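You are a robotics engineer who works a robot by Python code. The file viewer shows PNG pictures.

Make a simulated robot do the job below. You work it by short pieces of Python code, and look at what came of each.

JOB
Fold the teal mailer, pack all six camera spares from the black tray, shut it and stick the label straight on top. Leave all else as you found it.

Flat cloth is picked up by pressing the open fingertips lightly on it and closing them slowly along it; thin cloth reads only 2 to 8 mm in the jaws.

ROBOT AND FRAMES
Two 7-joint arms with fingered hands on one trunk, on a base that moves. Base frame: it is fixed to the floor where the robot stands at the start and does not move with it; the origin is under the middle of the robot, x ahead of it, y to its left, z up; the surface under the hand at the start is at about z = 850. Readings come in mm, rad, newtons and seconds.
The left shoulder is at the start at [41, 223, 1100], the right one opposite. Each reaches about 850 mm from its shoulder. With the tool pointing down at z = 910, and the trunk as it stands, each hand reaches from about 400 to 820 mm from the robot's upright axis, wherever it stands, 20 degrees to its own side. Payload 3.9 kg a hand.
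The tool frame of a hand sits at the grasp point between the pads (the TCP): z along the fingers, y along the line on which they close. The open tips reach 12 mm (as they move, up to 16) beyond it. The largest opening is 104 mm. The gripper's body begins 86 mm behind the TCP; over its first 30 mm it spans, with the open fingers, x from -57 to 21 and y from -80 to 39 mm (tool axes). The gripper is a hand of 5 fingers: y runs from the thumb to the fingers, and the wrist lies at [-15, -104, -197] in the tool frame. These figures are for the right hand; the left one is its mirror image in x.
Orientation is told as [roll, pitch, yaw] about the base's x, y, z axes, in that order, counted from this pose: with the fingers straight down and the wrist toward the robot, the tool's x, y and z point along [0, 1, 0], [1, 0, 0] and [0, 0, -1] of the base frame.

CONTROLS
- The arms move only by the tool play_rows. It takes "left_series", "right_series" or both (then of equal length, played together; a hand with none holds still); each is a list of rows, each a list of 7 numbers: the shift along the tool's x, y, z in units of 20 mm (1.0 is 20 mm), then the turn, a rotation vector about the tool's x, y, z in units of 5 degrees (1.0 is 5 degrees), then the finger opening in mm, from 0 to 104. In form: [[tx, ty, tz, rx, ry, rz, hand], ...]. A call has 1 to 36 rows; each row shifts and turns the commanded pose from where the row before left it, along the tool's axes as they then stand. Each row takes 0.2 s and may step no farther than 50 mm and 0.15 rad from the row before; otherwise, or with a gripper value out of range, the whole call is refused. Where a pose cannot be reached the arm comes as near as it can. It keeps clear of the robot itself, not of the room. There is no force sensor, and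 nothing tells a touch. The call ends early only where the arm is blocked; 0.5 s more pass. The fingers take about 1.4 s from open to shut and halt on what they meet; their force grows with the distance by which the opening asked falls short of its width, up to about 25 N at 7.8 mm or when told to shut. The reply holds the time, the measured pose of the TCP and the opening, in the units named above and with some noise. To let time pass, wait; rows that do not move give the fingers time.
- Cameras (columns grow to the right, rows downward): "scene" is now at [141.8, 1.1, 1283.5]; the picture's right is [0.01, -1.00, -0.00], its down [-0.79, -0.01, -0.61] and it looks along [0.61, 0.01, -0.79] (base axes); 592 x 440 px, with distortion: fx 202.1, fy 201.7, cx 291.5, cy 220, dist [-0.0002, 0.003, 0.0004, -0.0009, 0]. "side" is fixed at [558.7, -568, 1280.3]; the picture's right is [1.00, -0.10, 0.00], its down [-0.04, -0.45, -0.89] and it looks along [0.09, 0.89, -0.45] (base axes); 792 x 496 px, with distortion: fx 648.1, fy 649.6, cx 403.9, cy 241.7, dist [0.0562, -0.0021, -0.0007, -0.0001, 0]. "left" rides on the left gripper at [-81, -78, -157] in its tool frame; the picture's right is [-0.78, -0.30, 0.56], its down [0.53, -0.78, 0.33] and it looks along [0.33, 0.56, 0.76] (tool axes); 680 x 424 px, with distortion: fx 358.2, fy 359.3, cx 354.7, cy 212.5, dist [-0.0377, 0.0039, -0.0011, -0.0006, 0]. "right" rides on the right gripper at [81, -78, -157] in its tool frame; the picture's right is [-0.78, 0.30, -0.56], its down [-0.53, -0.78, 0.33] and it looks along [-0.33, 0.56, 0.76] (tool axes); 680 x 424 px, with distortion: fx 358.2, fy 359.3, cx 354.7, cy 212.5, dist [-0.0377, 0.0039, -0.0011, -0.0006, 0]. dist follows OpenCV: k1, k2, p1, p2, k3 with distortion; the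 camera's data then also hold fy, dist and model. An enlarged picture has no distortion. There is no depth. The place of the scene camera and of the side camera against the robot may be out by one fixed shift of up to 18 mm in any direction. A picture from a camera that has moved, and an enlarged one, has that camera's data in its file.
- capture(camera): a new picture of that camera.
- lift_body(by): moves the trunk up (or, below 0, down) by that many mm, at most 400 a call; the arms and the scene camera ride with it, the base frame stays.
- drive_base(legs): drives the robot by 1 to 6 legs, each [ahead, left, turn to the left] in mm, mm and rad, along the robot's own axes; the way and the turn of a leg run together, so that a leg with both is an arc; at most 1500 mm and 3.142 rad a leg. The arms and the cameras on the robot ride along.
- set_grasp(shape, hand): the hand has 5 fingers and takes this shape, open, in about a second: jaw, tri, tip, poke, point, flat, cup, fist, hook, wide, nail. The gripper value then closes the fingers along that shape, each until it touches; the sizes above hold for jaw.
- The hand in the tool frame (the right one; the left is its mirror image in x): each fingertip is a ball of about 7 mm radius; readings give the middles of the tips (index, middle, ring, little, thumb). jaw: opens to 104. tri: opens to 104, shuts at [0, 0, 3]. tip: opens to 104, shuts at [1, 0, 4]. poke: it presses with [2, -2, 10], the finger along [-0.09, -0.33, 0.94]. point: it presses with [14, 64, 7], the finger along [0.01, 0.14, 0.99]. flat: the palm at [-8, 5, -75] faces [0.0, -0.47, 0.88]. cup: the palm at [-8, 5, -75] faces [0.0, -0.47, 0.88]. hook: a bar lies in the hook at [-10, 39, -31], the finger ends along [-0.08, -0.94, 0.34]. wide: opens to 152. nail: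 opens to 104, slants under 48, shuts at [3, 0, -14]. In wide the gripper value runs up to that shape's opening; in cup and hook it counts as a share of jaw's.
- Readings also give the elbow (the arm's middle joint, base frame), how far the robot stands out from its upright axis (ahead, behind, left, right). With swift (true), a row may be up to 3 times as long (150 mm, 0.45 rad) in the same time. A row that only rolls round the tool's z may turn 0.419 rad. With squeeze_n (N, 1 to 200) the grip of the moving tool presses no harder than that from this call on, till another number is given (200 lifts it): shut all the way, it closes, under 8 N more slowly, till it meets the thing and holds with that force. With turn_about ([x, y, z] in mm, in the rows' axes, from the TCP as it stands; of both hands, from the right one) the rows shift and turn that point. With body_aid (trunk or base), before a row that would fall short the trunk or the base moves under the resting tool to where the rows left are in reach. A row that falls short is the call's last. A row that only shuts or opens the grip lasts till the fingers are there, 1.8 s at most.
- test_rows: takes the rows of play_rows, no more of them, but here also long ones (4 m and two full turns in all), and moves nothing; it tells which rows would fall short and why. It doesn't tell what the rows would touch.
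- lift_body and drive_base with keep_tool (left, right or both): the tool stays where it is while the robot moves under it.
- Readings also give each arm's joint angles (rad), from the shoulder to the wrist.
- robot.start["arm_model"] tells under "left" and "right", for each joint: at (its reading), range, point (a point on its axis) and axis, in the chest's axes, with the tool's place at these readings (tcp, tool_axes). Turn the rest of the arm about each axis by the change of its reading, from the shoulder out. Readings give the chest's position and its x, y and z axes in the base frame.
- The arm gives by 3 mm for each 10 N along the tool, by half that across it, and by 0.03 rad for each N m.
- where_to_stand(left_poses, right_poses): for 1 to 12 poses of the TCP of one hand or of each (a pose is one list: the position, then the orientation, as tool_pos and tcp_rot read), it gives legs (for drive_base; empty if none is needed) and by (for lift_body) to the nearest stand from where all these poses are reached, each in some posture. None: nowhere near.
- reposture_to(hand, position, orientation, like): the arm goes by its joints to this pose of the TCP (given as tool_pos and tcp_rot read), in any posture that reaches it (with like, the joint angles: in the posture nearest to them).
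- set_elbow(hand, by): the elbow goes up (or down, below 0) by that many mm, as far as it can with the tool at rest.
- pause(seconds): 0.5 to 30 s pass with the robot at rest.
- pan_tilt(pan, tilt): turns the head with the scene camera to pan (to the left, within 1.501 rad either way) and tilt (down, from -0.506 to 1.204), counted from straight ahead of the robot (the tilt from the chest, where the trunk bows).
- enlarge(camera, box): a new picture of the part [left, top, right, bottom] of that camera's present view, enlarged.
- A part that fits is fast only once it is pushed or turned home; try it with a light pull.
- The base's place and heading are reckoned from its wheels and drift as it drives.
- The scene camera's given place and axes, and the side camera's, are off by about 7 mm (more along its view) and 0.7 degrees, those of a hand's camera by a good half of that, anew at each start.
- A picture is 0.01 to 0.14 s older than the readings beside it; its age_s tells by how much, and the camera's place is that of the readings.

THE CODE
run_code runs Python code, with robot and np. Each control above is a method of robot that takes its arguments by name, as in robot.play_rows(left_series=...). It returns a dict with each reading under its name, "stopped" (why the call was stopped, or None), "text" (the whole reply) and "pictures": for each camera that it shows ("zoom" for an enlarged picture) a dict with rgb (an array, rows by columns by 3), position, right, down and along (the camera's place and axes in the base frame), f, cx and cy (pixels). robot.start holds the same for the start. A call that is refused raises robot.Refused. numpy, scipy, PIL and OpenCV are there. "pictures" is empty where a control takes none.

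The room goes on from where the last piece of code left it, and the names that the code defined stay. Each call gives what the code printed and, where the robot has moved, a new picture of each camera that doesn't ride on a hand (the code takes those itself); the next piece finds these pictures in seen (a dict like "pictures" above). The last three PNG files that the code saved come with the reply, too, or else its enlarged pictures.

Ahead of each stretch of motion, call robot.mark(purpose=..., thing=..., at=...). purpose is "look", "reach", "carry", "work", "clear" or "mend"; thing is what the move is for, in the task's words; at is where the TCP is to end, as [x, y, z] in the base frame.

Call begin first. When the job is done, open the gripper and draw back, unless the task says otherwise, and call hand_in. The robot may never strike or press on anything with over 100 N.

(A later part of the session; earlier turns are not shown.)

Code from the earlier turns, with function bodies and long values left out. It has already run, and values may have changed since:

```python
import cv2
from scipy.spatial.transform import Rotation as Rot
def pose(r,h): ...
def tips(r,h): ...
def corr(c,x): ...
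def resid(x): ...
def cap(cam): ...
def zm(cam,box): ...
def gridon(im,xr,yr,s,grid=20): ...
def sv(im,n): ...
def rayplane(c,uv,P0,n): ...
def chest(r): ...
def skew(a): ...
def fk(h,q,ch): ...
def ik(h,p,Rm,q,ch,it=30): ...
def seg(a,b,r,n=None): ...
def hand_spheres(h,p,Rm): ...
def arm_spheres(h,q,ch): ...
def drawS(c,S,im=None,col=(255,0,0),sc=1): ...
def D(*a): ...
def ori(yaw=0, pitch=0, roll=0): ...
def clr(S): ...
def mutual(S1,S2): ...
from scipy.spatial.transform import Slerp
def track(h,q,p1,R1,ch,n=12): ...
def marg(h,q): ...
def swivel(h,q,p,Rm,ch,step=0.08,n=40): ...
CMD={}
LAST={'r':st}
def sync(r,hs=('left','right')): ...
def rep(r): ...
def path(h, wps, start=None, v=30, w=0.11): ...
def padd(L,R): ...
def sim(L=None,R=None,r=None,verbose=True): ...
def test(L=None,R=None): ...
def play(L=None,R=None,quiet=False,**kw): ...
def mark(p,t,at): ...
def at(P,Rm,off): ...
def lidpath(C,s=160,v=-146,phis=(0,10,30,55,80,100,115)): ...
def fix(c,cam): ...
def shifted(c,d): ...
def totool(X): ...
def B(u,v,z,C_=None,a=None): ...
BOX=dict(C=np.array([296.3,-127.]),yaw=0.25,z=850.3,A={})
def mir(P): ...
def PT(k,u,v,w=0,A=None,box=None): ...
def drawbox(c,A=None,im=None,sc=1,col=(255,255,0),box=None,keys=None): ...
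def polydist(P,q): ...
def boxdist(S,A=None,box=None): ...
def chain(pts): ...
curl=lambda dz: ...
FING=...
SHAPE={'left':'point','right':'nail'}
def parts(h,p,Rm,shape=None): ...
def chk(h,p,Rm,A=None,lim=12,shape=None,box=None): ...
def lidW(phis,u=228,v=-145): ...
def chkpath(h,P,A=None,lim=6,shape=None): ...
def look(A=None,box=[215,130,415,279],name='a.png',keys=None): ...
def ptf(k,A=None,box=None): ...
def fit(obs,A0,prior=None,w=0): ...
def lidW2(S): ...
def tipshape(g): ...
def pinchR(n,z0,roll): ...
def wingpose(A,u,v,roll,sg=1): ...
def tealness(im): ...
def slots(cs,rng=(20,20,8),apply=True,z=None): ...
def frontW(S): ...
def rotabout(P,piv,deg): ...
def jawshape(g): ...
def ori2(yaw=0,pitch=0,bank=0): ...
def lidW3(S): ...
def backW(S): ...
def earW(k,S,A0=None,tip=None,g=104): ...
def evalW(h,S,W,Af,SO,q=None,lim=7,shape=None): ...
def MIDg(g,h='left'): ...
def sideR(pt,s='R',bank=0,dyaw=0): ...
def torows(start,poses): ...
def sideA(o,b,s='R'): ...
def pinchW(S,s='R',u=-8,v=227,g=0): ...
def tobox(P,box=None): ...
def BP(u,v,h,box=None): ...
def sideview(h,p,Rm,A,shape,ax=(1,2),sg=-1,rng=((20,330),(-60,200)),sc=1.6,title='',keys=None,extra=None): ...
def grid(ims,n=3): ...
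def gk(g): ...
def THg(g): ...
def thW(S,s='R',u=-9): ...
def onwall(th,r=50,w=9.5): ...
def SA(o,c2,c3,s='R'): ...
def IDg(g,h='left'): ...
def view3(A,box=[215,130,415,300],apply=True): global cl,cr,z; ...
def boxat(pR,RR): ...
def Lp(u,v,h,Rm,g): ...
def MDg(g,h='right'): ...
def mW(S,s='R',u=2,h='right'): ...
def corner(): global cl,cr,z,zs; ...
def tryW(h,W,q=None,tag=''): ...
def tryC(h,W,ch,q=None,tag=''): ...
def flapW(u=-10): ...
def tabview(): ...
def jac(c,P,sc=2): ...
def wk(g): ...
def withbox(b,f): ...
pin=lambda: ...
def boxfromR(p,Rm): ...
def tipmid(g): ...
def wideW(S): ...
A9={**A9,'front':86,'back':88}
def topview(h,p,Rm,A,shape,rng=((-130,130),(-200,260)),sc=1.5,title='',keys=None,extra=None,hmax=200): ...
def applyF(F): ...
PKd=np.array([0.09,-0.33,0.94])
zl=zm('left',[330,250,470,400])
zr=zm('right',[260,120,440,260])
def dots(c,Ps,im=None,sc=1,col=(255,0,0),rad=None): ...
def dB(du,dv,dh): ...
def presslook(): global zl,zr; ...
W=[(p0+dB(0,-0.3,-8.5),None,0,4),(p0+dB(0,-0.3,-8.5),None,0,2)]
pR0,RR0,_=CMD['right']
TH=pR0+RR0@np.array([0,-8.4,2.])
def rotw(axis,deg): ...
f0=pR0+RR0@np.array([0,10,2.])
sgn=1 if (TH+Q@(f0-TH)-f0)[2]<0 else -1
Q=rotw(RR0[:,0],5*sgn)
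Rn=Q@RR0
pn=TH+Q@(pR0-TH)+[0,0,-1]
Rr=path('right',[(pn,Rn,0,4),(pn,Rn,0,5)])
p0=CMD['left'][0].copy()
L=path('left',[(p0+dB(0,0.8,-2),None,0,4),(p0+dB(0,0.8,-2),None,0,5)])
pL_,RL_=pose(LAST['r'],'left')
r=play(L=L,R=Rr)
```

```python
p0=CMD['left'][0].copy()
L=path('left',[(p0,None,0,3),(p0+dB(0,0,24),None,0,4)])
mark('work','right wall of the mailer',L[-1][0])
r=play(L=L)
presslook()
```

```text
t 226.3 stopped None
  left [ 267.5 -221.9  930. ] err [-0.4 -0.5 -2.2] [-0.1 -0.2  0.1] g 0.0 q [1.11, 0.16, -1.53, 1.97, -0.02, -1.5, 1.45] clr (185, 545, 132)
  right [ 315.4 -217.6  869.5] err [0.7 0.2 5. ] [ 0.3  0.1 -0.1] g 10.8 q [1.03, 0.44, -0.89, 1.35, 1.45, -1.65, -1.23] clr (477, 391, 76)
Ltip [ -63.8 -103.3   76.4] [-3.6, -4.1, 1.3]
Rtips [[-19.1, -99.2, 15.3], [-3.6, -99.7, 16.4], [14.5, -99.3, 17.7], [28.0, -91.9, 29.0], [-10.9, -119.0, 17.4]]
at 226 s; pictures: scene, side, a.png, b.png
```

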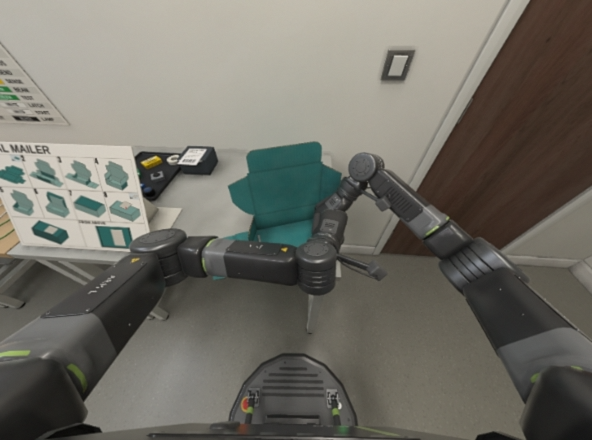

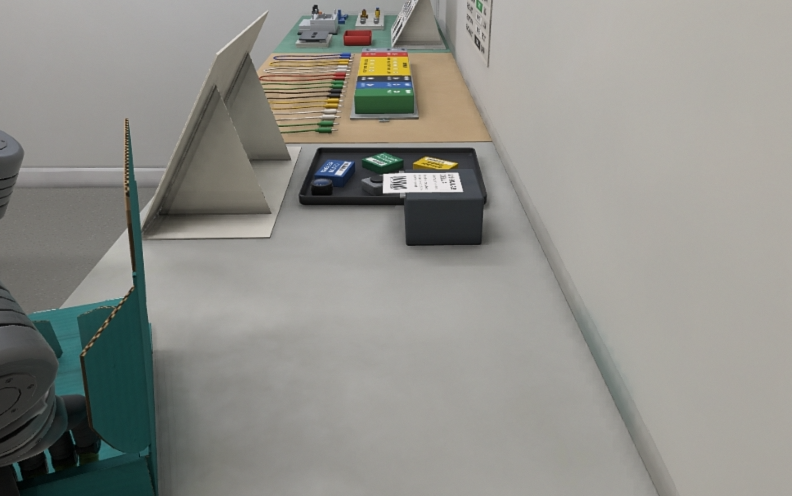

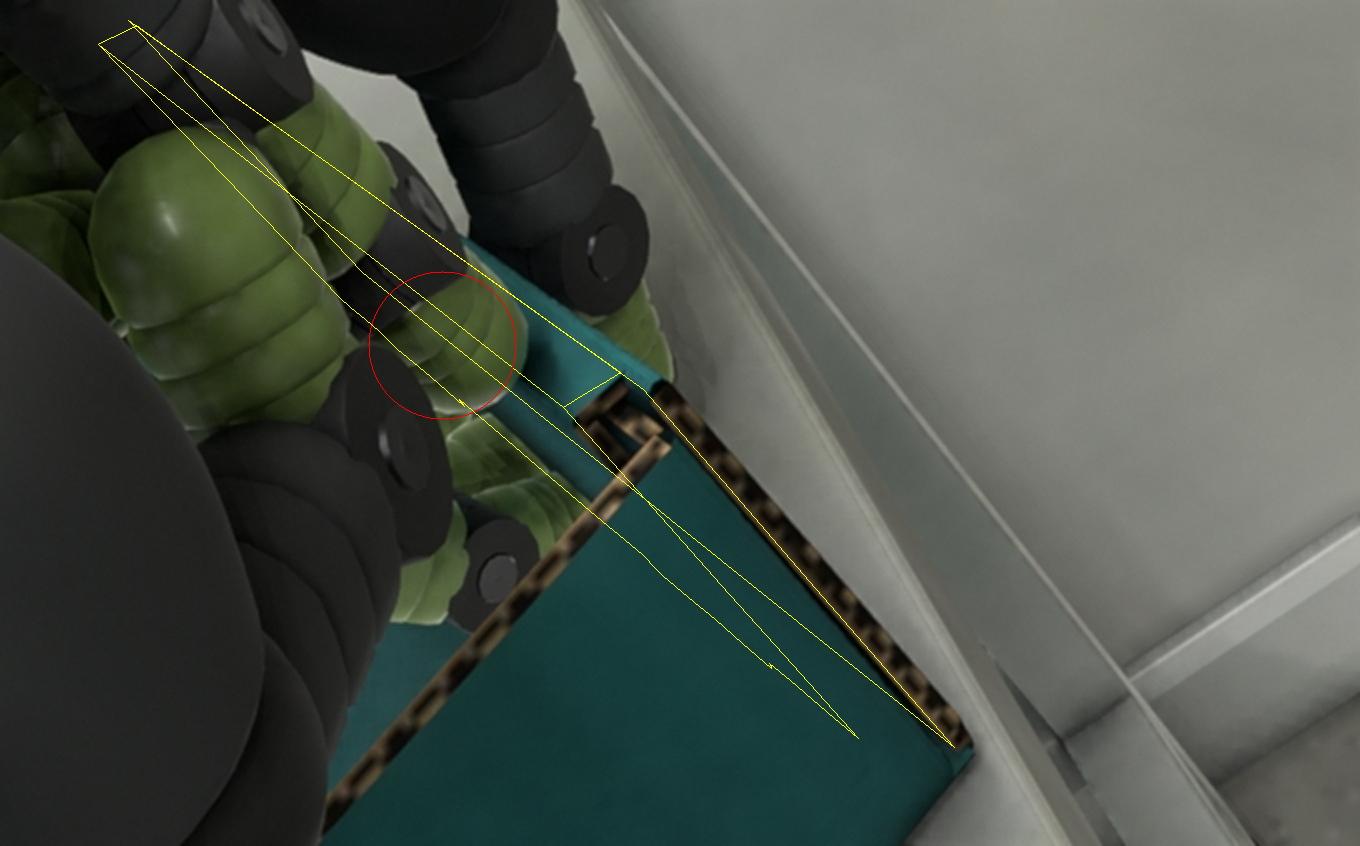

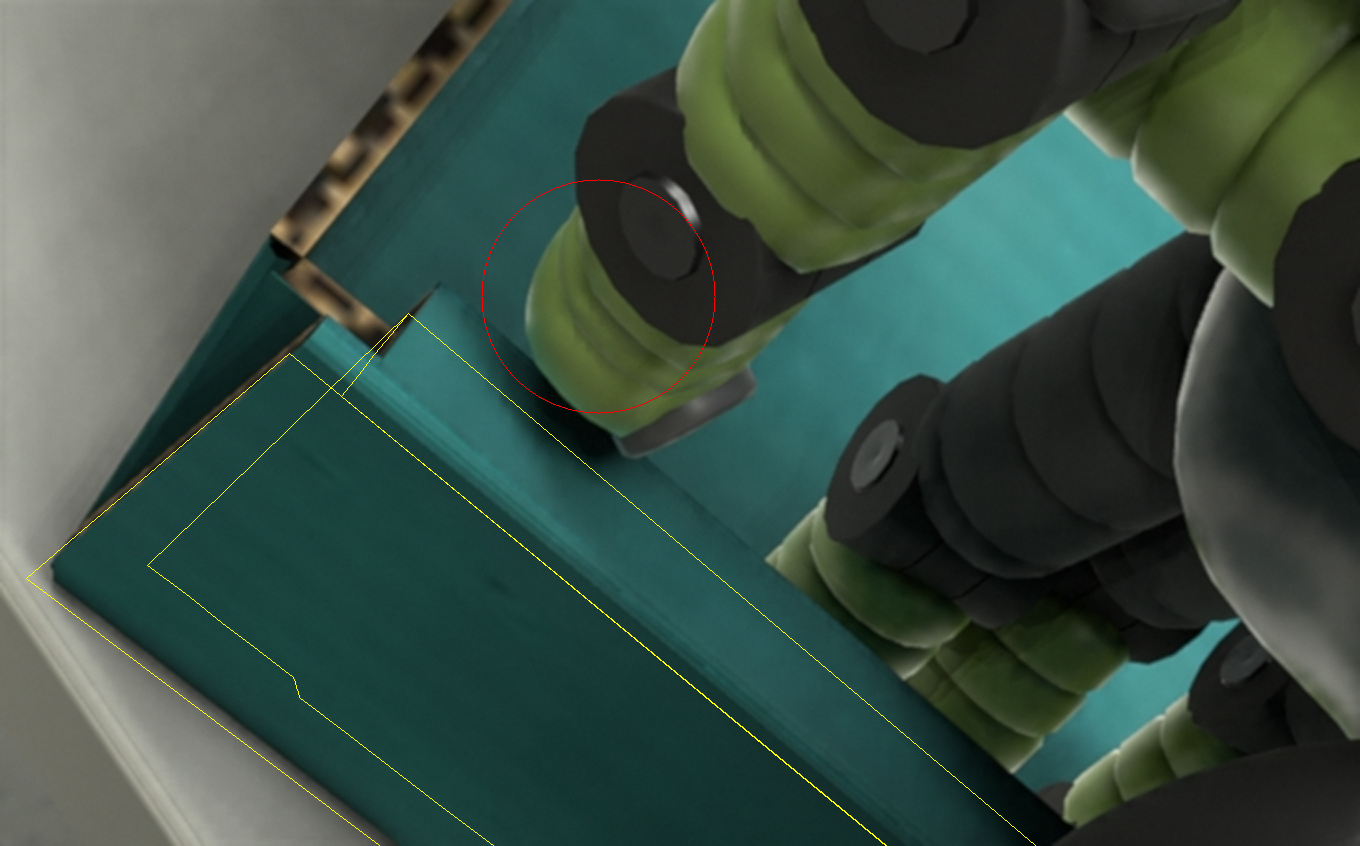

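```python
pR0,RR0,_=CMD['right']
Rr=path('right',[(pR0+[0,0,4],None,12,2),(pR0+[0,0,5],None,30,3),(None,None,30,2)])
mark('work','right wall of the mailer',Rr[-1][0])
r=play(R=Rr)
presslook()
cl=cap('left'); sv(cv2.resize(cap('right')['rgb'],None,fx=2,fy=2),'c.png')
```

```text
t 228.6 stopped None
  left [ 267.7 -222.2  929.8] err [-0.2 -0.8 -2.4] [-0.1 -0.2  0.1] g 0.0 q [1.11, 0.16, -1.53, 1.97, -0.03, -1.51, 1.45] clr (186, 547, 133)
  right [ 314.3 -218.8  870. ] err [-0.4 -1.   0.5] [0.1 0.1 0.1] g 30.3 q [1.04, 0.44, -0.89, 1.35, 1.45, -1.65, -1.22] clr (476, 392, 78)
Ltip [ -59.2 -105.3   76.2] [-2.5, 0.1, 3.4]
Rtips [[-22.0, -92.2, 11.7], [-4.5, -89.1, 11.2], [11.5, -85.6, 15.9], [25.6, -81.2, 27.4], [-11.3, -134.5, 19.5]]
at 229 s; pictures: scene, side, a.png, b.png, c.png
```

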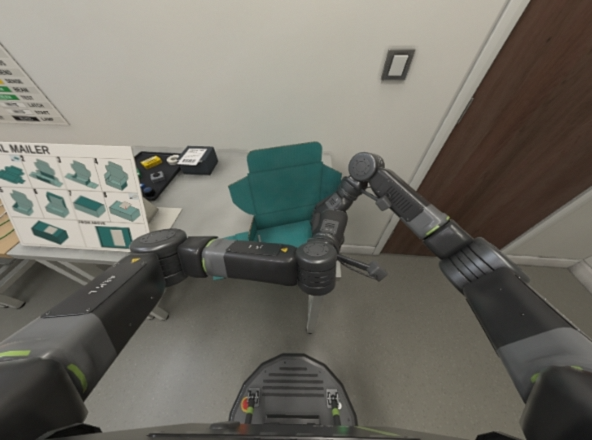

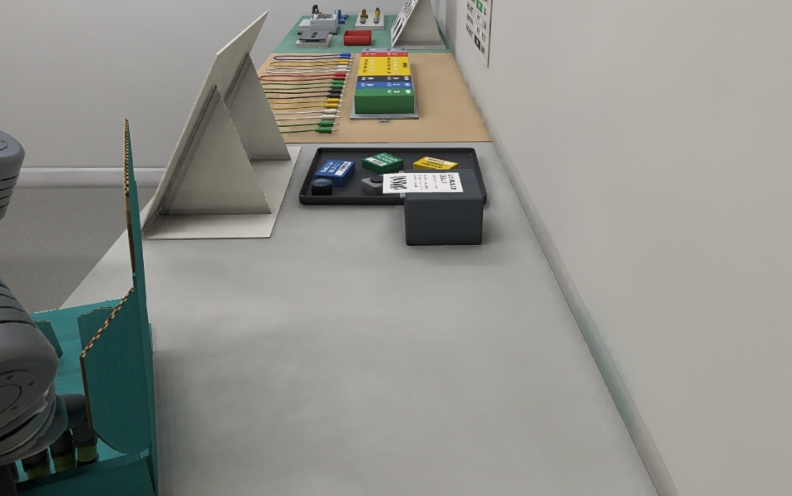

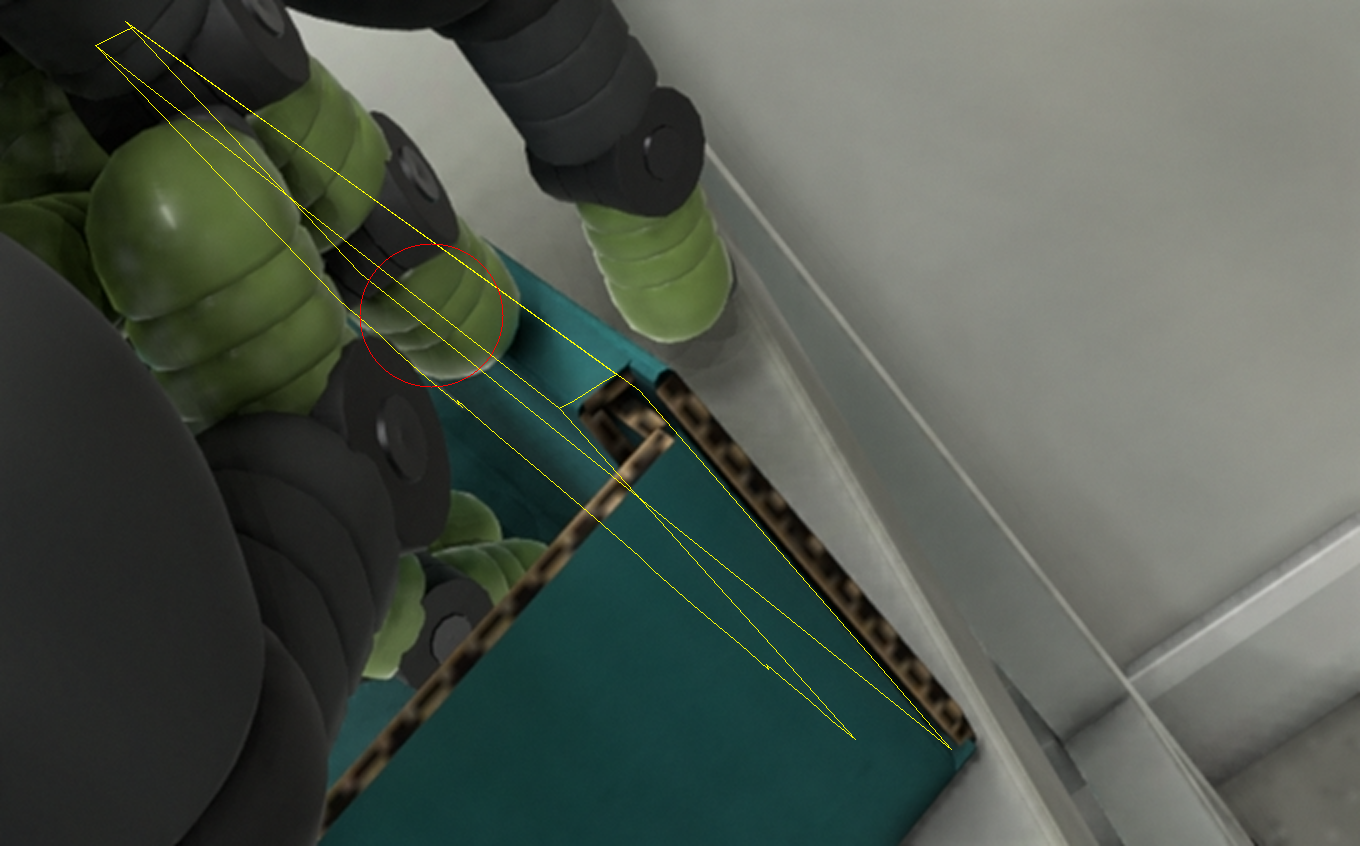

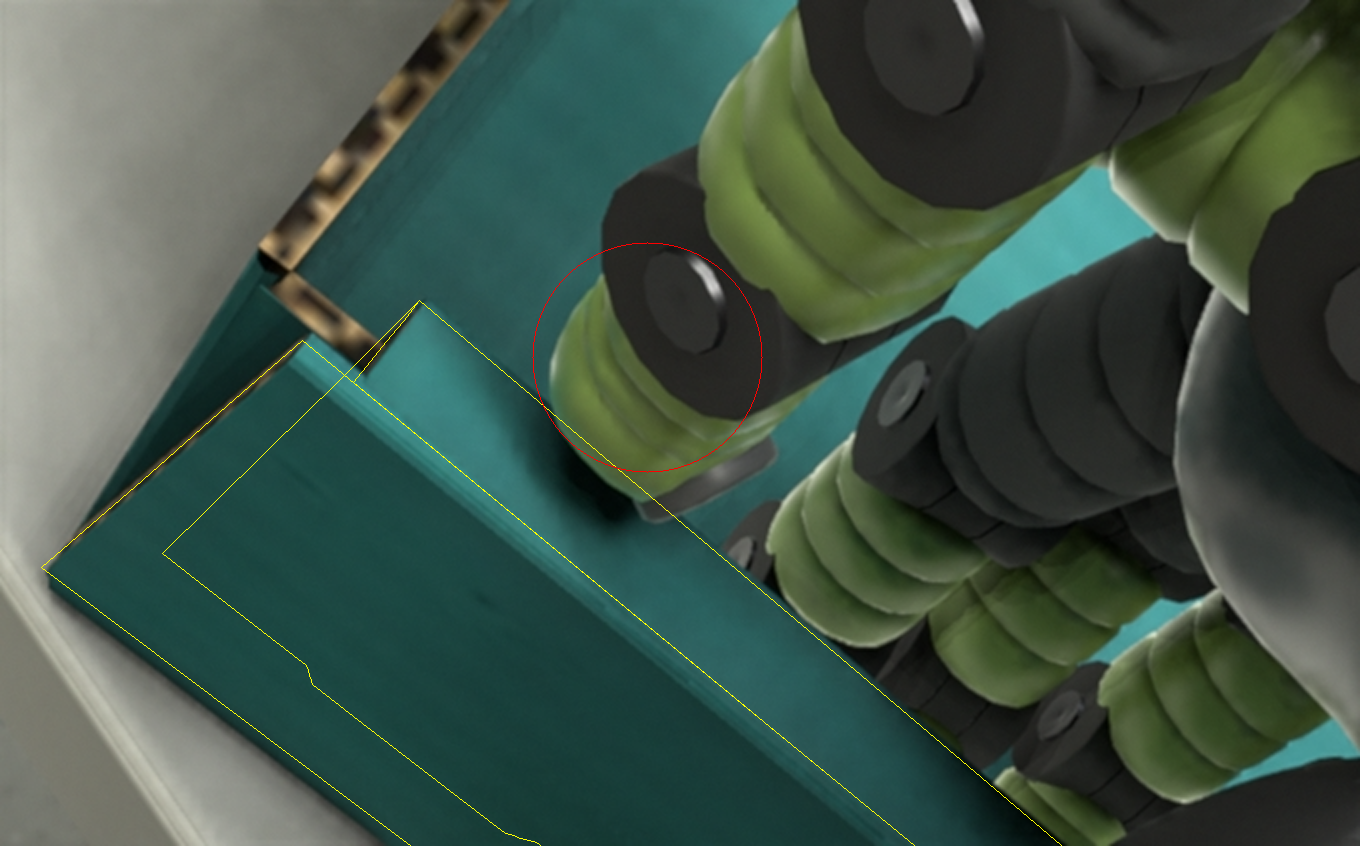

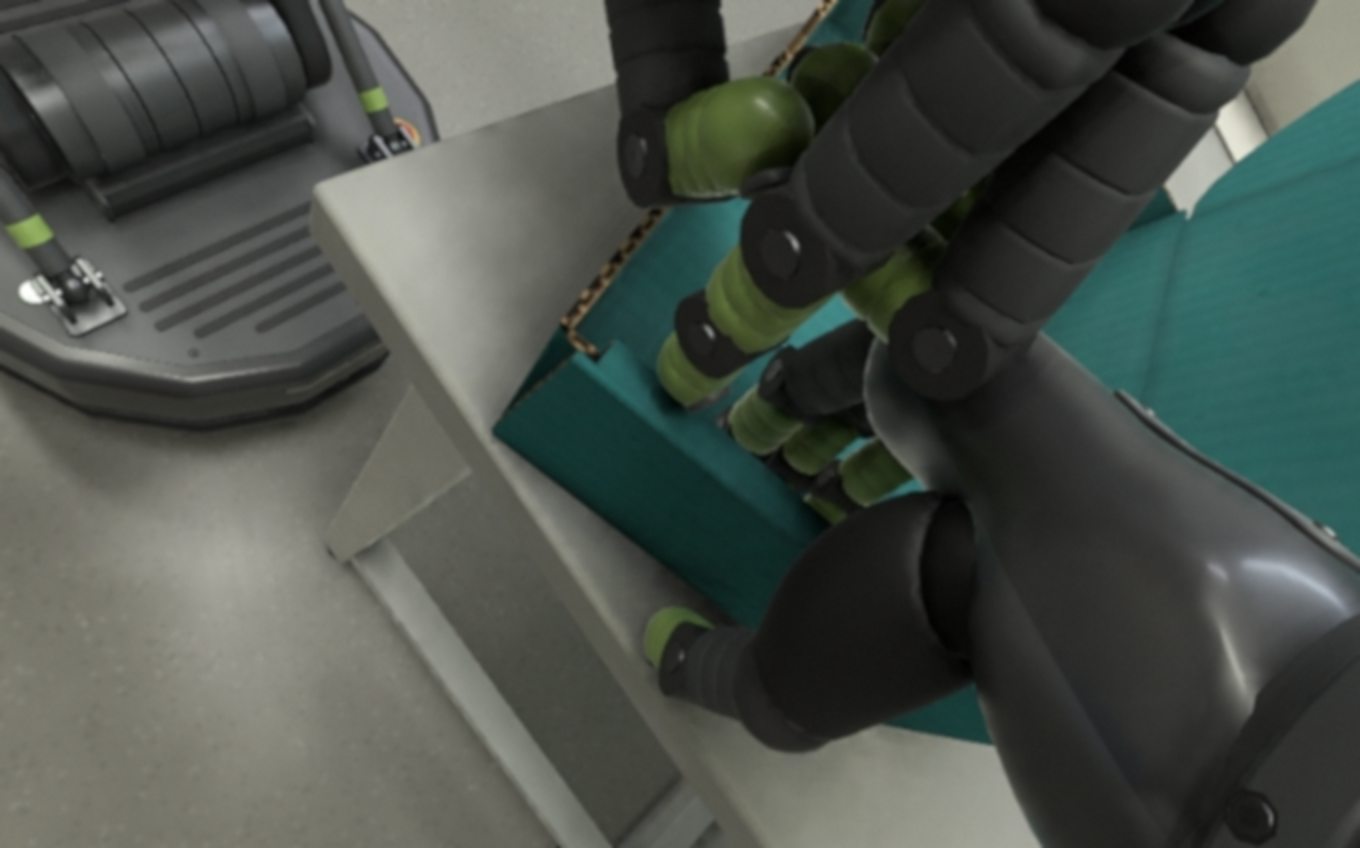

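```python
A9.update(sR=84,iR=96)
def mosaic2(ims,nc):
    while len(ims)%nc: ims.append(np.full_like(ims[0],255))
    return np.vstack([np.hstack(ims[i:i+nc]) for i in range(0,len(ims),nc)])
SS=[((222,-12,-68,45),(0,0,0)),((213,47,-68,45),(22,9,8)),((176,91,-68,45),(48,18,15)),((122,110,-68,45),(80,12,10)),((99,108,-60,45),(88,22,20)),((70,75,-27,45),(90,45,45)),((72,45,-8,45),(85,68,68)),((98,18,0,5),(90,80,100))]
ims=[]
for S_,A_ in SS:
    p,Rm,g=mW([S_],'L',-3,'left')[0]
    ims.append(sideview('left',p,Rm,{**A9,**SA(*A_,'L')},gk(g),sg=1,rng=((20,400),(-100,230)),sc=1.0,title=str(S_),keys=['base','oL','sL','iL','front']))
sv(mosaic2(ims,4),'a.png')
for g in (0,20,45,70,104):
    F=FING[gk(g)]['mid']; print(g,F[[0,8,14,18,-1]].round(0).tolist())
```

```text
0 [[-12.0, 24.0, -82.0, 10.0], [-11.0, 33.0, -43.0, 9.0], [-11.0, 23.0, -18.0, 8.0], [-11.0, 14.0, -4.0, 8.0], [-11.0, 7.0, 4.0, 7.0]]
20 [[-12.0, 24.0, -82.0, 10.0], [-11.0, 38.0, -44.0, 9.0], [-11.0, 30.0, -19.0, 8.0], [-11.0, 23.0, -5.0, 8.0], [-11.0, 17.0, 4.0, 7.0]]
45 [[-12.0, 24.0, -82.0, 10.0], [-11.0, 44.0, -45.0, 9.0], [-11.0, 40.0, -20.0, 8.0], [-11.0, 34.0, -5.0, 8.0], [-11.0, 30.0, 4.0, 7.0]]
70 [[-12.0, 24.0, -82.0, 10.0], [-11.0, 50.0, -46.0, 9.0], [-11.0, 50.0, -20.0, 8.0], [-11.0, 45.0, -6.0, 8.0], [-11.0, 42.0, 4.0, 7.0]]
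104 [[-12.0, 24.0, -82.0, 10.0], [-11.0, 54.0, -52.0, 9.0], [-11.0, 63.0, -27.0, 8.0], [-11.0, 62.0, -11.0, 8.0], [-12.0, 59.0, 4.0, 7.0]]
at 229 s; pictures: a.png
```

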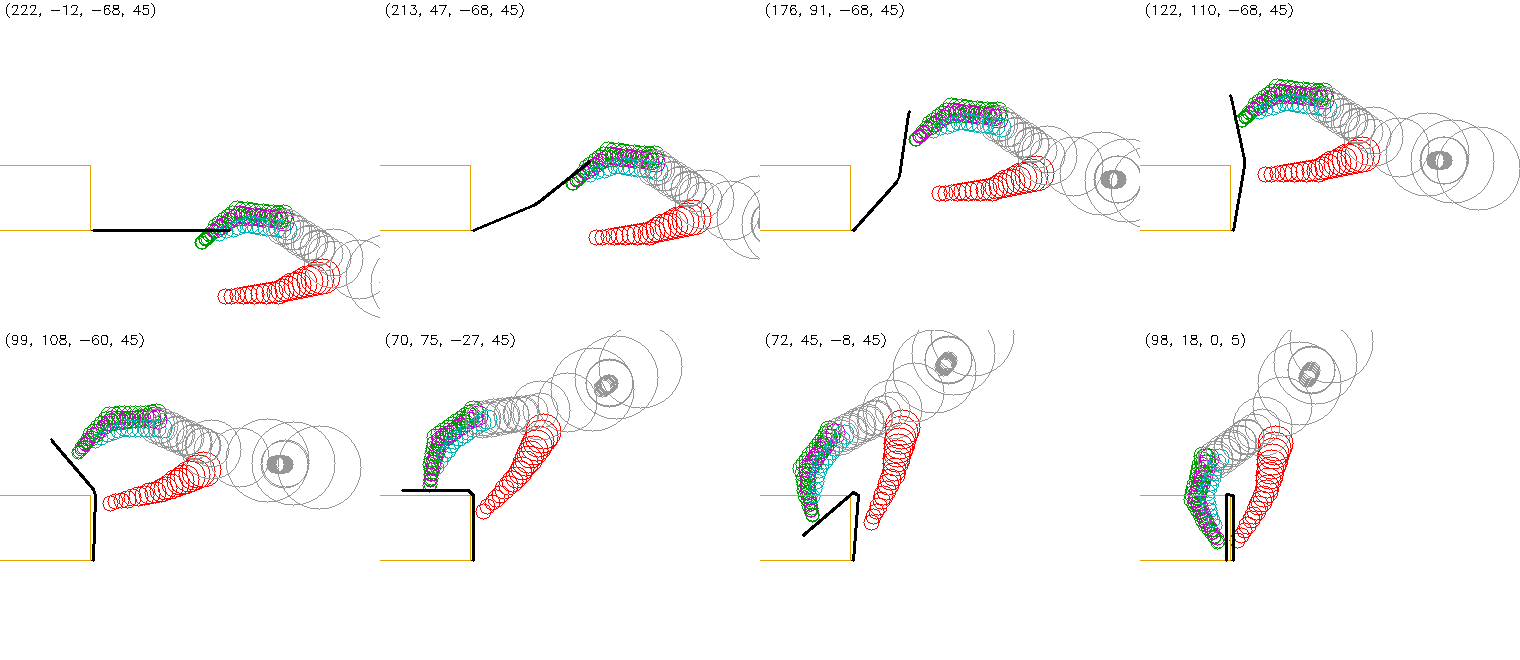

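```python
rr=LAST['r']; ch=chest(rr)
def chs(dx,dy=0,dz=0): 
    return (ch[0]+np.array([dx,dy,dz],float),ch[1]) if ch[0].shape==(3,) else (ch[0],ch[1]+np.array([dx,dy,dz],float))
qLs=np.array([0.45, 1.09, -0.94, 2.17, 0.13, -0.46, 2.15])
def mW2(S,u,s='L',h='left'):
    sg=1 if s=='L' else -1
    return [(at(BP(u,sg*ss,hh),sideR(pt,s,0,dy),MDg(g,h)),sideR(pt,s,0,dy),g,*n) for ss,hh,pt,g,dy,*n in S]
for nm,b,S_ in [('P',{'C':BOX['C'],'yaw':15.5},[(215,62,-55,45,10),(176,91,-60,45,5),(122,110,-62,45,0),(99,108,-55,45,0),(70,75,-27,45,0),(72,45,-8,45,0),(98,18,0,0,0)]),
             ('M',{'C':np.array([300,-75.]),'yaw':33},[(262,25,-50,45,0),(228,-28,-68,45,0),(213,47,-68,45,0),(176,91,-68,45,0),(122,110,-68,45,0),(99,108,-60,45,0),(70,75,-27,45,0),(72,45,-8,45,0),(98,18,0,0,0)])]:
    W=withbox(b,lambda:mW2(S_,-3))
    for d in ((0,0,0),(-80,0,0),(-80,0,60),(0,0,80)):
        tryC('left',W,chs(*d),qLs,nm+str(d))
```

```text
P(0, 0, 0) 0/0.75(3)/c76/t59 0/0.77(3)/c56/t38 0/0.79(3)/c54/t14 0/0.73(3)/c60/t42 0/0.61(3)/c78/t120 0/0.29(6)/c122/t106 0/0.22(6)/c156/t82
P(-80, 0, 0) 0/1.02(3)/c77/t59 0/1.02(5)/c57/t38 0/1.00(5)/c55/t15 0/1.05(3)/c61/t42 0/0.84(6)/c79/t120 0/0.51(6)/c123/t106 0/0.43(6)/c158/t82
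P(-80, 0, 60) 0/0.97(5)/c79/t59 0/0.90(5)/c60/t38 0/0.89(5)/c57/t15 0/1.01(1)/c64/t42 0/0.98(6)/c82/t120 0/0.61(6)/c124/t106 0/0.52(6)/c158/t82
P(0, 0, 80) 0/0.96(5)/c80/t59 0/0.91(5)/c60/t38 0/0.92(5)/c57/t15 0/0.93(3)/c63/t42 0/0.75(3)/c82/t120 0/0.43(6)/c123/t106 0/0.35(6)/c158/t82
M(0, 0, 0) 0/0.59(0)/c130/t200 0/0.75(5)/c127/t200 0/0.73(3)/c127/t200 0/0.58(3)/c132/t200 0/0.54(3)/c129/t92 0/0.47(3)/c130/t97 0/0.21(2)/c138/t120 0/0.02(2)/c172/t106 0/0.02(2)/c208/t82
M(-80, 0, 0) 0/0.78(3)/c138/t200 0/0.80(5)/c127/t200 0/0.93(3)/c127/t200 0/0.80(3)/c132/t200 0/0.78(3)/c130/t92 0/0.72(3)/c131/t97 0/0.14(6)/c139/t120 0/0.02(6)/c167/t106 0/0.02(6)/c187/t82
M(-80, 0, 60) 0/0.96(3)/c138/t200 0/0.64(5)/c127/t200 0/0.86(5)/c127/t200 0/0.94(1)/c132/t200 0/0.89(1)/c132/t92 0/0.88(3)/c134/t97 0/0.35(6)/c143/t120 0/0.03(6)/c167/t106 0/0.02(6)/c187/t82
M(0, 0, 80) 0/0.71(0)/c136/t200 0/0.57(5)/c127/t200 0/0.78(5)/c127/t200 0/0.84(3)/c132/t200 0/0.79(3)/c132/t92 0/0.70(3)/c134/t97 0/0.20(6)/c144/t120 0/0.04(6)/c167/t106 0/0.02(6)/c187/t82
at 229 s; pictures: none, as the robot has not moved
```

```python
def cap_(P,rs):
    out=[]
    for a,b,r0,r1 in zip(P,P[1:],rs,rs[1:]):
        n=max(2,int(np.linalg.norm(np.array(b)-a)/4)+1); out.append(np.c_[np.linspace(a,b,n),np.linspace(r0,r1,n)])
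    return np.vstack(out)
FING['poke']={'index':cap_([(6,24,-82),(4,21,-42),(3,8,-15),(2.5,0,3)],[10,9,8,7]),
 'mid':cap_([(-12,24,-82),(-11,31,-42),(-9,8,-24),(-8,-3,-46)],[10,9,8,7]),
 'ring':cap_([(-30,22,-82),(-28,28,-44),(-26,4,-31),(-25,-7,-54)],[10,9,8,7]),
 'little':cap_([(-46,18,-82),(-43,22,-50),(-40,2,-42),(-37,-9,-61)],[9,8,7,7]),
 'thumb':cap_([(0,-35,-110),(8,-40,-65),(14,-22,-40),(6,-2,-41)],[18,13,9,8])}
SHAPE['left']='poke'; PKc=np.array([-2.5,0,3.])
def oriZ(az,el,roll):
    # tool z at azimuth az (global), elevation el; roll 0 = tool y up, +90 = tool y to the left
    return ori(az,-90-el,0)@Rot.from_rotvec([0,0,-np.radians(roll)]).as_matrix()
print(oriZ(0,0,0).round(2),oriZ(0,0,90).round(2))
rr=LAST['r']; ch=chest(rr); qL=np.array(rr['left_joint angles'])
TP=[(-54,229,-16),(-54,220,45),(-54,180,88),(-54,130,108),(-54,102,108)]
for az in (-10,-25,-40):
  for el in (0,-15):
    for ro in (30,60,85):
        Rm=oriZ(az,el,ro); W=[(at(BP(*t),Rm,PKc),Rm) for t in TP]
        print((Rm@PKd).round(2),end=' '); tryC('left',W,ch,qLs,str((az,el,ro)))
```

```text
[[ 0.  0.  1.]
 [ 1.  0.  0.]
 [ 0.  1. -0.]] [[-0.  0.  1.]
 [ 0.  1.  0.]
 [-1.  0. -0.]]
[ 0.91 -0.25 -0.33] (-10, 0, 30) 0/0.05(6)/c176/t200 0/0.21(6)/c195/t200 0/0.38(6)/c205/t200 0/0.51(3)/c241/t200 0/0.54(6)/c278/t200
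[ 0.88 -0.4  -0.24] (-10, 0, 60) 35/0.01(6)/c177/t200 0/0.10(6)/c195/t200 0/0.30(6)/c213/t200 0/0.37(5)/c246/t200 0/0.38(5)/c277/t200
[ 0.87 -0.48 -0.12] (-10, 0, 85) 76/0.01(6)/c180/t200 34/0.01(6)/c209/t200 0/0.14(6)/c214/t200 0/0.25(6)/c259/t200 0/0.26(6)/c298/t200
[ 0.79 -0.23 -0.56] (-10, -15, 30) 0/0.32(6)/c175/t200 0/0.40(3)/c194/t200 0/0.29(3)/c210/t200 0/0.30(3)/c246/t200 0/0.35(3)/c282/t200
[ 0.79 -0.38 -0.48] (-10, -15, 60) 0/0.20(6)/c178/t200 0/0.32(3)/c207/t200 0/0.24(3)/c218/t200 0/0.28(3)/c253/t200 0/0.35(3)/c290/t200
[ 0.81 -0.47 -0.36] (-10, -15, 85) 0/0.15(6)/c180/t200 0/0.22(3)/c222/t200 0/0.17(3)/c232/t200 0/0.24(3)/c266/t200 0/0.32(3)/c304/t200
[ 0.82 -0.48 -0.33] (-25, 0, 30) 0/0.08(1)/c165/t200 0/0.04(1)/c172/t200 0/0.02(1)/c182/t200 0/0.02(1)/c219/t200 0/0.02(1)/c256/t200
[ 0.75 -0.62 -0.24] (-25, 0, 60) 0/0.12(1)/c170/t200 0/0.11(1)/c184/t200 0/0.04(1)/c190/t200 0/0.02(1)/c225/t200 0/0.02(1)/c263/t200
[ 0.72 -0.69 -0.12] (-25, 0, 85) 0/0.04(1)/c174/t200 0/0.05(1)/c201/t200 0/0.01(1)/c205/t200 0/0.01(1)/c238/t200 0/0.01(1)/c277/t200
[ 0.71 -0.43 -0.56] (-25, -15, 30) 0/0.05(6)/c164/t200 0/0.23(6)/c171/t200 0/0.27(3)/c188/t200 0/0.25(3)/c224/t200 0/0.29(3)/c260/t200
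[ 0.66 -0.58 -0.48] (-25, -15, 60) 0/0.02(6)/c170/t200 0/0.25(6)/c183/t200 0/0.17(3)/c195/t200 0/0.18(3)/c231/t200 0/0.23(3)/c267/t200
[ 0.66 -0.66 -0.36] (-25, -15, 85) 0/0.11(6)/c175/t200 0/0.16(3)/c200/t200 0/0.08(3)/c209/t200 0/0.11(3)/c244/t200 0/0.17(3)/c281/t200
[ 0.66 -0.67 -0.33] (-40, 0, 30) 0/0.23(1)/c150/t200 0/0.21(1)/c150/t200 0/0.16(1)/c162/t200 0/0.08(1)/c199/t200 0/0.03(1)/c237/t200
[ 0.57 -0.79 -0.24] (-40, 0, 60) 0/0.14(1)/c159/t200 0/0.15(1)/c163/t200 0/0.13(1)/c169/t200 0/0.07(1)/c205/t200 0/0.03(1)/c244/t200
[ 0.51 -0.85 -0.12] (-40, 0, 85) 0/0.22(1)/c167/t200 0/0.34(3)/c179/t200 0/0.21(3)/c184/t200 0/0.19(3)/c218/t200 0/0.23(3)/c257/t200
[ 0.57 -0.6  -0.56] (-40, -15, 30) 0/0.31(1)/c148/t200 0/0.35(1)/c149/t200 0/0.32(3)/c167/t200 0/0.27(3)/c204/t200 0/0.29(3)/c241/t200
[ 0.49 -0.73 -0.48] (-40, -15, 60) 0/0.22(1)/c157/t200 0/0.31(3)/c160/t200 0/0.17(3)/c172/t200 0/0.15(3)/c209/t200 0/0.18(3)/c247/t200
[ 0.47 -0.81 -0.36] (-40, -15, 85) 0/0.16(6)/c166/t200 0/0.16(3)/c177/t200 0/0.05(3)/c186/t200 0/0.05(3)/c222/t200 0/0.09(3)/c259/t200
at 229 s; pictures: none, as the robot has not moved
```

```python
AF=[(0,0,0),(20,8,7),(45,14,12),(75,15,13),(86,20,18)]
for az in (-35,-45,-55):
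  for el in (-5,-15):
    for ro in (0,20):
        Rm=oriZ(az,el,ro); W=[(at(BP(*t),Rm,PKc),Rm) for t in TP]
        tryC('left',W,ch,qLs,str((az,el,ro)))
        print('    ',[[s for s in chk('left',p,Rm,{**A9,**SA(*a,'L'),'eFL':80,'eBL':80},9) if not s.startswith('index') or 'table' in s] for (p,Rm),a in zip(W,AF)])
```

```text
(-35, -5, 0) 0/0.34(1)/c154/t200 0/0.32(1)/c156/t200 0/0.27(1)/c169/t200 0/0.21(1)/c199/t200 0/0.16(1)/c220/t200
     [['mid[18/25]-iL 2'], ['mid[18/25]-iL 8'], [], [], []]
(-35, -5, 20) 0/0.22(1)/c153/t200 0/0.20(1)/c155/t200 0/0.15(1)/c171/t200 0/0.08(1)/c208/t200 0/0.03(1)/c245/t200
     [['mid[18/25]-iL 6'], [], [], [], []]
(-35, -15, 0) 0/0.40(1)/c155/t200 0/0.42(1)/c157/t200 0/0.39(3)/c174/t200 0/0.33(3)/c206/t200 0/0.34(1)/c228/t200
     [['mid[18/25]-iL -1'], ['mid[18/25]-iL 6'], [], [], []]
(-35, -15, 20) 0/0.28(1)/c153/t200 0/0.29(1)/c155/t200 0/0.29(1)/c175/t200 0/0.26(1)/c211/t200 0/0.22(1)/c248/t200
     [['mid[18/25]-iL 2'], ['mid[18/25]-iL 9'], [], [], []]
(-45, -5, 0) 0/0.48(1)/c141/t200 0/0.47(1)/c141/t200 0/0.43(1)/c149/t200 0/0.38(1)/c167/t200 0/0.34(1)/c184/t200
     [['mid[18/25]-iL 2'], ['mid[18/25]-iL 9'], [], [], []]
(-45, -5, 20) 0/0.38(1)/c141/t200 0/0.38(1)/c141/t200 0/0.34(1)/c157/t200 0/0.29(1)/c192/t200 0/0.25(1)/c219/t200
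     [['mid[17/25]-iL 5'], [], [], [], []]
(-45, -15, 0) 0/0.56(1)/c140/t200 0/0.58(1)/c140/t200 0/0.47(3)/c153/t200 0/0.41(3)/c173/t200 0/0.41(3)/c190/t200
     [['mid[18/25]-iL -1'], ['mid[18/25]-iL 5'], [], [], []]
(-45, -15, 20) 0/0.46(1)/c141/t200 0/0.49(1)/c142/t200 0/0.39(3)/c162/t200 0/0.34(3)/c197/t200 0/0.35(3)/c227/t200
     [['mid[18/25]-iL 1'], ['mid[18/25]-iL 8'], [], [], []]
(-55, -5, 0) 0/0.53(5)/c125/t200 0/0.61(1)/c122/t200 0/0.58(1)/c124/t200 0/0.53(1)/c130/t110 0/0.49(1)/c148/t95
     [['mid[18/25]-iL 0'], ['mid[18/25]-iL 8'], [], [], []]
(-55, -5, 20) 0/0.54(1)/c130/t200 0/0.55(1)/c130/t200 0/0.53(1)/c141/t200 0/0.48(1)/c166/t95 0/0.44(1)/c183/t88
     [['mid[17/25]-iL 4'], [], [], [], []]
(-55, -15, 0) 0/0.70(1)/c121/t200 0/0.73(1)/c120/t200 0/0.57(3)/c126/t200 0/0.50(3)/c136/t117 0/0.50(3)/c154/t105
     [['mid[18/25]-iL -4'], ['mid[18/25]-iL 4'], [], [], []]
(-55, -15, 20) 0/0.64(1)/c130/t200 0/0.64(3)/c130/t200 0/0.48(3)/c144/t200 0/0.41(3)/c173/t108 0/0.42(3)/c191/t103
     [['mid[18/25]-iL -0'], ['mid[18/25]-iL 7'], [], [], []]
at 229 s; pictures: none, as the robot has not moved
```

```python
RK=oriZ(-48,-6,20)
Rcur=CMD['left'][1]; sl=Slerp([0,1],Rot.from_matrix([Rcur,RK])); Ri=lambda t:sl(t).as_matrix()
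WL=[(at(BP(-72,-95,110),Ri(0.03),PKc),Ri(0.03),0,2),(at(BP(-80,60,135),Ri(0.4),PKc),Ri(0.4),0),(at(BP(-88,220,75),Ri(0.85),PKc),Ri(0.85),0),(at(BP(-78,270,5),RK,PKc),RK,0),(at(BP(-68,254,-24),RK,PKc),RK,0,2),(at(BP(-54,229,-24),RK,PKc),RK,0,2)]
L=path('left',WL)
RH=sideR(15,'R'); gH=85
hp=lambda h_:at(BP(-14,-31,h_),RH,MDg(gH,'right'))
pR0,RR0,g0=CMD['right']
Rr=path('right',[(pR0+[0,0,2],RR0,g0,3),(pR0+dB(-2,8,16),Slerp([0,1],Rot.from_matrix([RR0,RH]))(0.4).as_matrix(),62,3),(hp(19),RH,gH,3),(hp(3.5),RH,gH,4)])
sim(L,Rr)
for i,(p,Rm,g) in enumerate(L):
    c=chk('left',p,Rm,A9,10)
    if c: print('L',i,c)
for i,(p,Rm,g) in enumerate(Rr): print('R',i,round(g),tobox(p+Rm@THg(g)).round(0),chk('right',p,Rm,A9,5,gk(g)), mutual(np.vstack(list(parts('left',*L[i][:2]).values())),np.vstack(list(parts('right',p,Rm,gk(g)).values()))))
test(L,Rr)
```

```text
sim rows 20 card,wall,table,jointmargin,err {'left': [139.0, 551.0, 148.0, 0.01, 28.4], 'right': [441.0, 390.0, 74.0, 0.35, 0.0]} mutual 55
L 18 ['index[18/23]-iL 8']
L 19 ['index[16/23]-iL 2', 'mid[16/25]-iL 9']
R 0 30 [[ -10. -133.   19.]] ['index[18/18]-base 4', 'mid[20/20]-base 4'] 19
R 1 30 [[ -10. -133.   20.]] ['index[18/18]-base 5', 'mid[20/20]-base 4'] 27
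R 2 30 [[ -10. -133.   21.]] [] 34
R 3 36 [[ -10. -135.   26.]] [] 45
R 4 50 [[ -11. -139.   34.]] [] 62
R 5 62 [[ -12. -141.   39.]] [] 86
R 6 72 [[ -16. -137.   42.]] [] 106
R 7 81 [[ -22. -131.   45.]] ['thumb[15/20]-oR 2', 'thumb[15/20]-sR 2'] 119
R 8 85 [[ -25. -127.   46.]] ['thumb[17/20]-eFR 2', 'thumb[15/20]-oR -2', 'thumb[15/20]-sR -2', 'thumb[15/20]-iR 4'] 139
R 9 85 [[ -25. -127.   44.]] ['thumb[17/20]-eFR 2', 'thumb[15/20]-oR -2', 'thumb[15/20]-sR -2', 'thumb[15/20]-iR 4'] 162
R 10 85 [[ -25. -127.   39.]] ['index[18/18]-base 5', 'mid[21/21]-base 4', 'thumb[15/20]-eFR 0', 'thumb[14/20]-oR -4', 'thumb[14/20]-sR -4', 'thumb[14/20]-iR 2'] 186
R 11 85 [[ -25. -127.   34.]] ['index[18/18]-base -0', 'index-table 3', 'mid[21/21]-base -1', 'mid-table 2', 'ring[18/18]-base 2', 'thumb[14/20]-eFR -1', 'thumb[13/20]-oR -5', 'thumb[13/20]-sR -5', 'thumb[13/20]-iR 1'] 209
R 12 85 [[ -25. -127.   31.]] ['index[18/18]-base -4', 'index-table -1', 'mid[21/21]-base -5', 'mid-table -2', 'ring[18/18]-base -1', 'ring-table 2', 'thumb[13/20]-eFR -2', 'thumb[13/20]-oR -6', 'thumb[13/20]-sR -6', 'thumb[12/20]-iR -0'] 228
left hand would fall short: row 8, 9 (row 8: joint 4 at its end (1 is at the shoulder); short by 29.0 mm and 0.07 rad; another posture of the arm reaches the last pose; with body_aid the robot looks for a place from which the rows are in reach)
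left fingertips at the last pose, as now bent (base frame): [[184.0, 97.0, 825.0], [156.0, 140.0, 823.0], [162.0, 157.0, 815.0], [165.0, 169.0, 810.0], [151.0, 127.0, 827.0]]
right fingertips at the last pose, as now bent (base frame): [[282.0, -172.0, 861.0], [299.0, -168.0, 861.0], [314.0, -161.0, 865.0], [327.0, -153.0, 876.0], [300.0, -212.0, 874.0]]
at 229 s; pictures: scene, side
```

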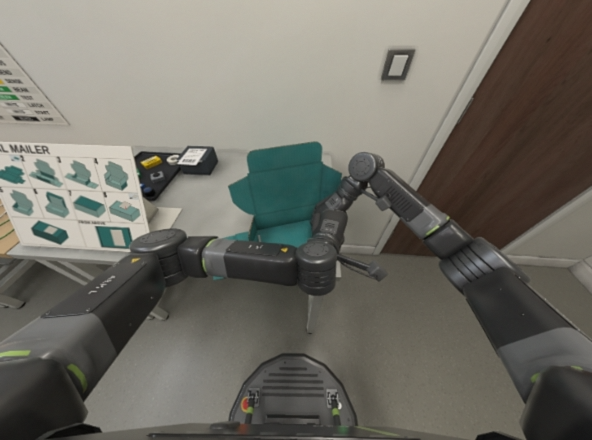

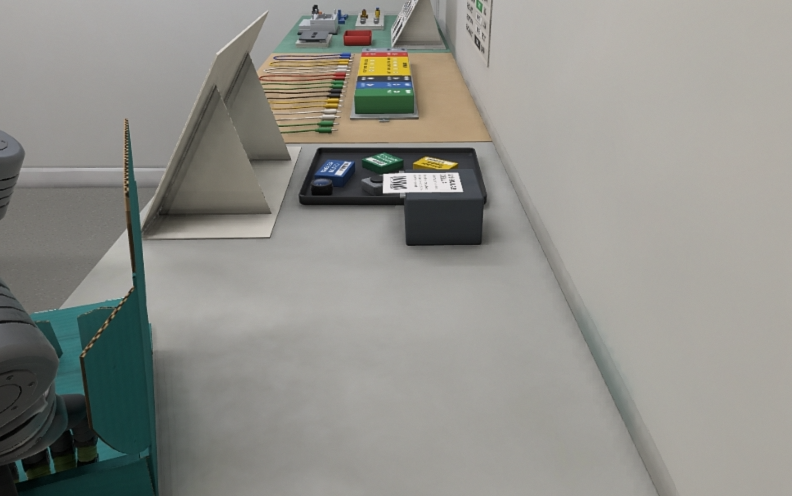

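```python
WL=[(at(BP(-70,-95,108),Ri(0.05),PKc),Ri(0.05),0,2),(at(BP(-40,30,112),Ri(0.62),PKc),Ri(0.62),0),(at(BP(-40,170,98),Ri(0.95),PKc),Ri(0.95),0),(at(BP(-62,255,50),RK,PKc),RK,0),(at(BP(-73,270,0),RK,PKc),RK,0,2),(at(BP(-68,254,-25),RK,PKc),RK,0,2),(at(BP(-54,229,-25),RK,PKc),RK,0,2)]
L=path('left',WL)
RH=sideR(13,'R'); gH=94
hp=lambda h_,v=-33:at(BP(-14,v,h_),RH,MDg(gH,'right'))
Rr=path('right',[(pR0+[0,0,2],RR0,g0,3),(pR0+dB(-2,8,16),Slerp([0,1],Rot.from_matrix([RR0,RH]))(0.4).as_matrix(),68,3),(hp(19),RH,gH,3),(hp(3.5),RH,gH,4)])
sim(L,Rr)
for i,(p,Rm,g) in enumerate(L):
    c=chk('left',p,Rm,A9,12)
    if c: print('L',i,c)
for i,(p,Rm,g) in enumerate(Rr): print('R',i,round(g),tobox(p+Rm@THg(g)).round(0),[s for s in chk('right',p,Rm,A9,5,gk(g)) if 'base' not in s and 'table' not in s], mutual(np.vstack(list(parts('left',*L[i][:2]).values())),np.vstack(list(parts('right',p,Rm,gk(g)).values()))))
test(L,Rr)
```

```text
sim rows 22 card,wall,table,jointmargin,err {'left': [136.0, 551.0, 95.0, 0.01, 28.6], 'right': [450.0, 390.0, 75.0, 0.35, 0.0]} mutual 56
L 20 ['index[18/23]-iL 9']
L 21 ['index[16/23]-iL 3', 'mid[16/25]-iL 9']
R 0 30 [[ -10. -133.   19.]] [] 20
R 1 30 [[ -10. -133.   20.]] [] 25
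R 2 30 [[ -10. -133.   21.]] [] 24
R 3 38 [[ -10. -136.   26.]] [] 23
R 4 54 [[ -11. -141.   34.]] [] 30
R 5 68 [[ -12. -144.   39.]] [] 43
R 6 79 [[ -16. -143.   41.]] [] 57
R 7 90 [[ -22. -140.   44.]] [] 67
R 8 94 [[ -25. -139.   45.]] [] 86
R 9 94 [[ -25. -139.   43.]] [] 113
R 10 94 [[ -25. -139.   38.]] [] 142
R 11 94 [[ -25. -139.   33.]] ['thumb[13/20]-oR 5', 'thumb[13/20]-sR 5'] 169
R 12 94 [[ -25. -139.   29.]] ['thumb[12/20]-oR 3', 'thumb[12/20]-sR 3'] 196
every row is in reach
left fingertips at the last pose, as now bent (base frame): [[183.0, 97.0, 824.0], [156.0, 141.0, 822.0], [161.0, 157.0, 814.0], [165.0, 169.0, 809.0], [151.0, 127.0, 826.0]]
right fingertips at the last pose, as now bent (base frame): [[284.0, -178.0, 861.0], [300.0, -174.0, 861.0], [316.0, -167.0, 865.0], [329.0, -160.0, 876.0], [301.0, -219.0, 872.0]]
at 229 s; pictures: scene, side
```

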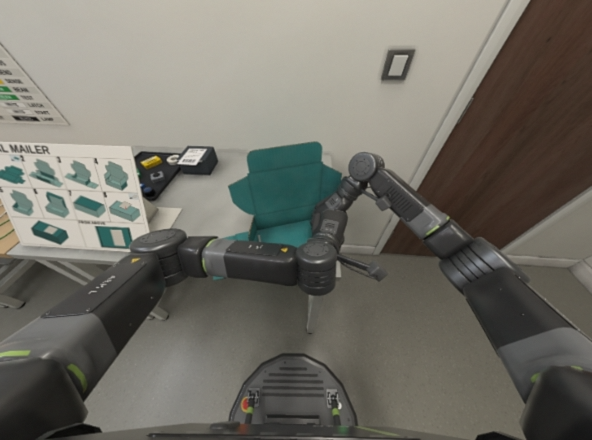

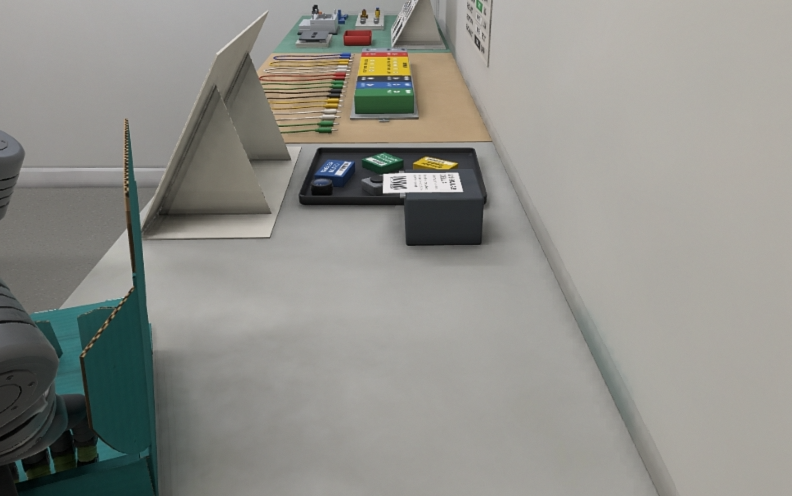

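```python
mark('reach','left side flap of the mailer',L[-1][0])
r=play(L=L,R=Rr)
view3(A9,[195,130,395,300])
```

```text
t 236.1 stopped None
  left [183.7 101.8 824.8] err [-0.2 -0.3 -0.5] [ 0.1 -0.3  0.3] g 0.0 q [-0.32, 0.23, 0.11, 1.53, -0.43, 1.12, 1.15] clr (139, 662, 999)
  right [ 294.1 -194.9  876.7] err [-1.4  1.5  6.4] [ 1.1 -0.2  0.2] g 93.3 q [1.02, 0.44, -0.92, 1.51, 1.37, -1.62, -0.98] clr (450, 425, 83)
base pose [ 296.6 -106.8   14.6] score 17.4
R tips [[-31.0, -33.0, 10.0], [-14.0, -33.0, 11.0], [3.0, -31.0, 15.0], [17.0, -28.0, 32.0], [-23.0, -138.0, 35.0]]
L tips [[-57.0, 226.0, -25.0], [-73.0, 274.0, -28.0], [-64.0, 290.0, -36.0], [-57.0, 301.0, -41.0], [-82.0, 264.0, -23.0]]
at 236 s; pictures: scene, side, a.png, b.png, c.png
```

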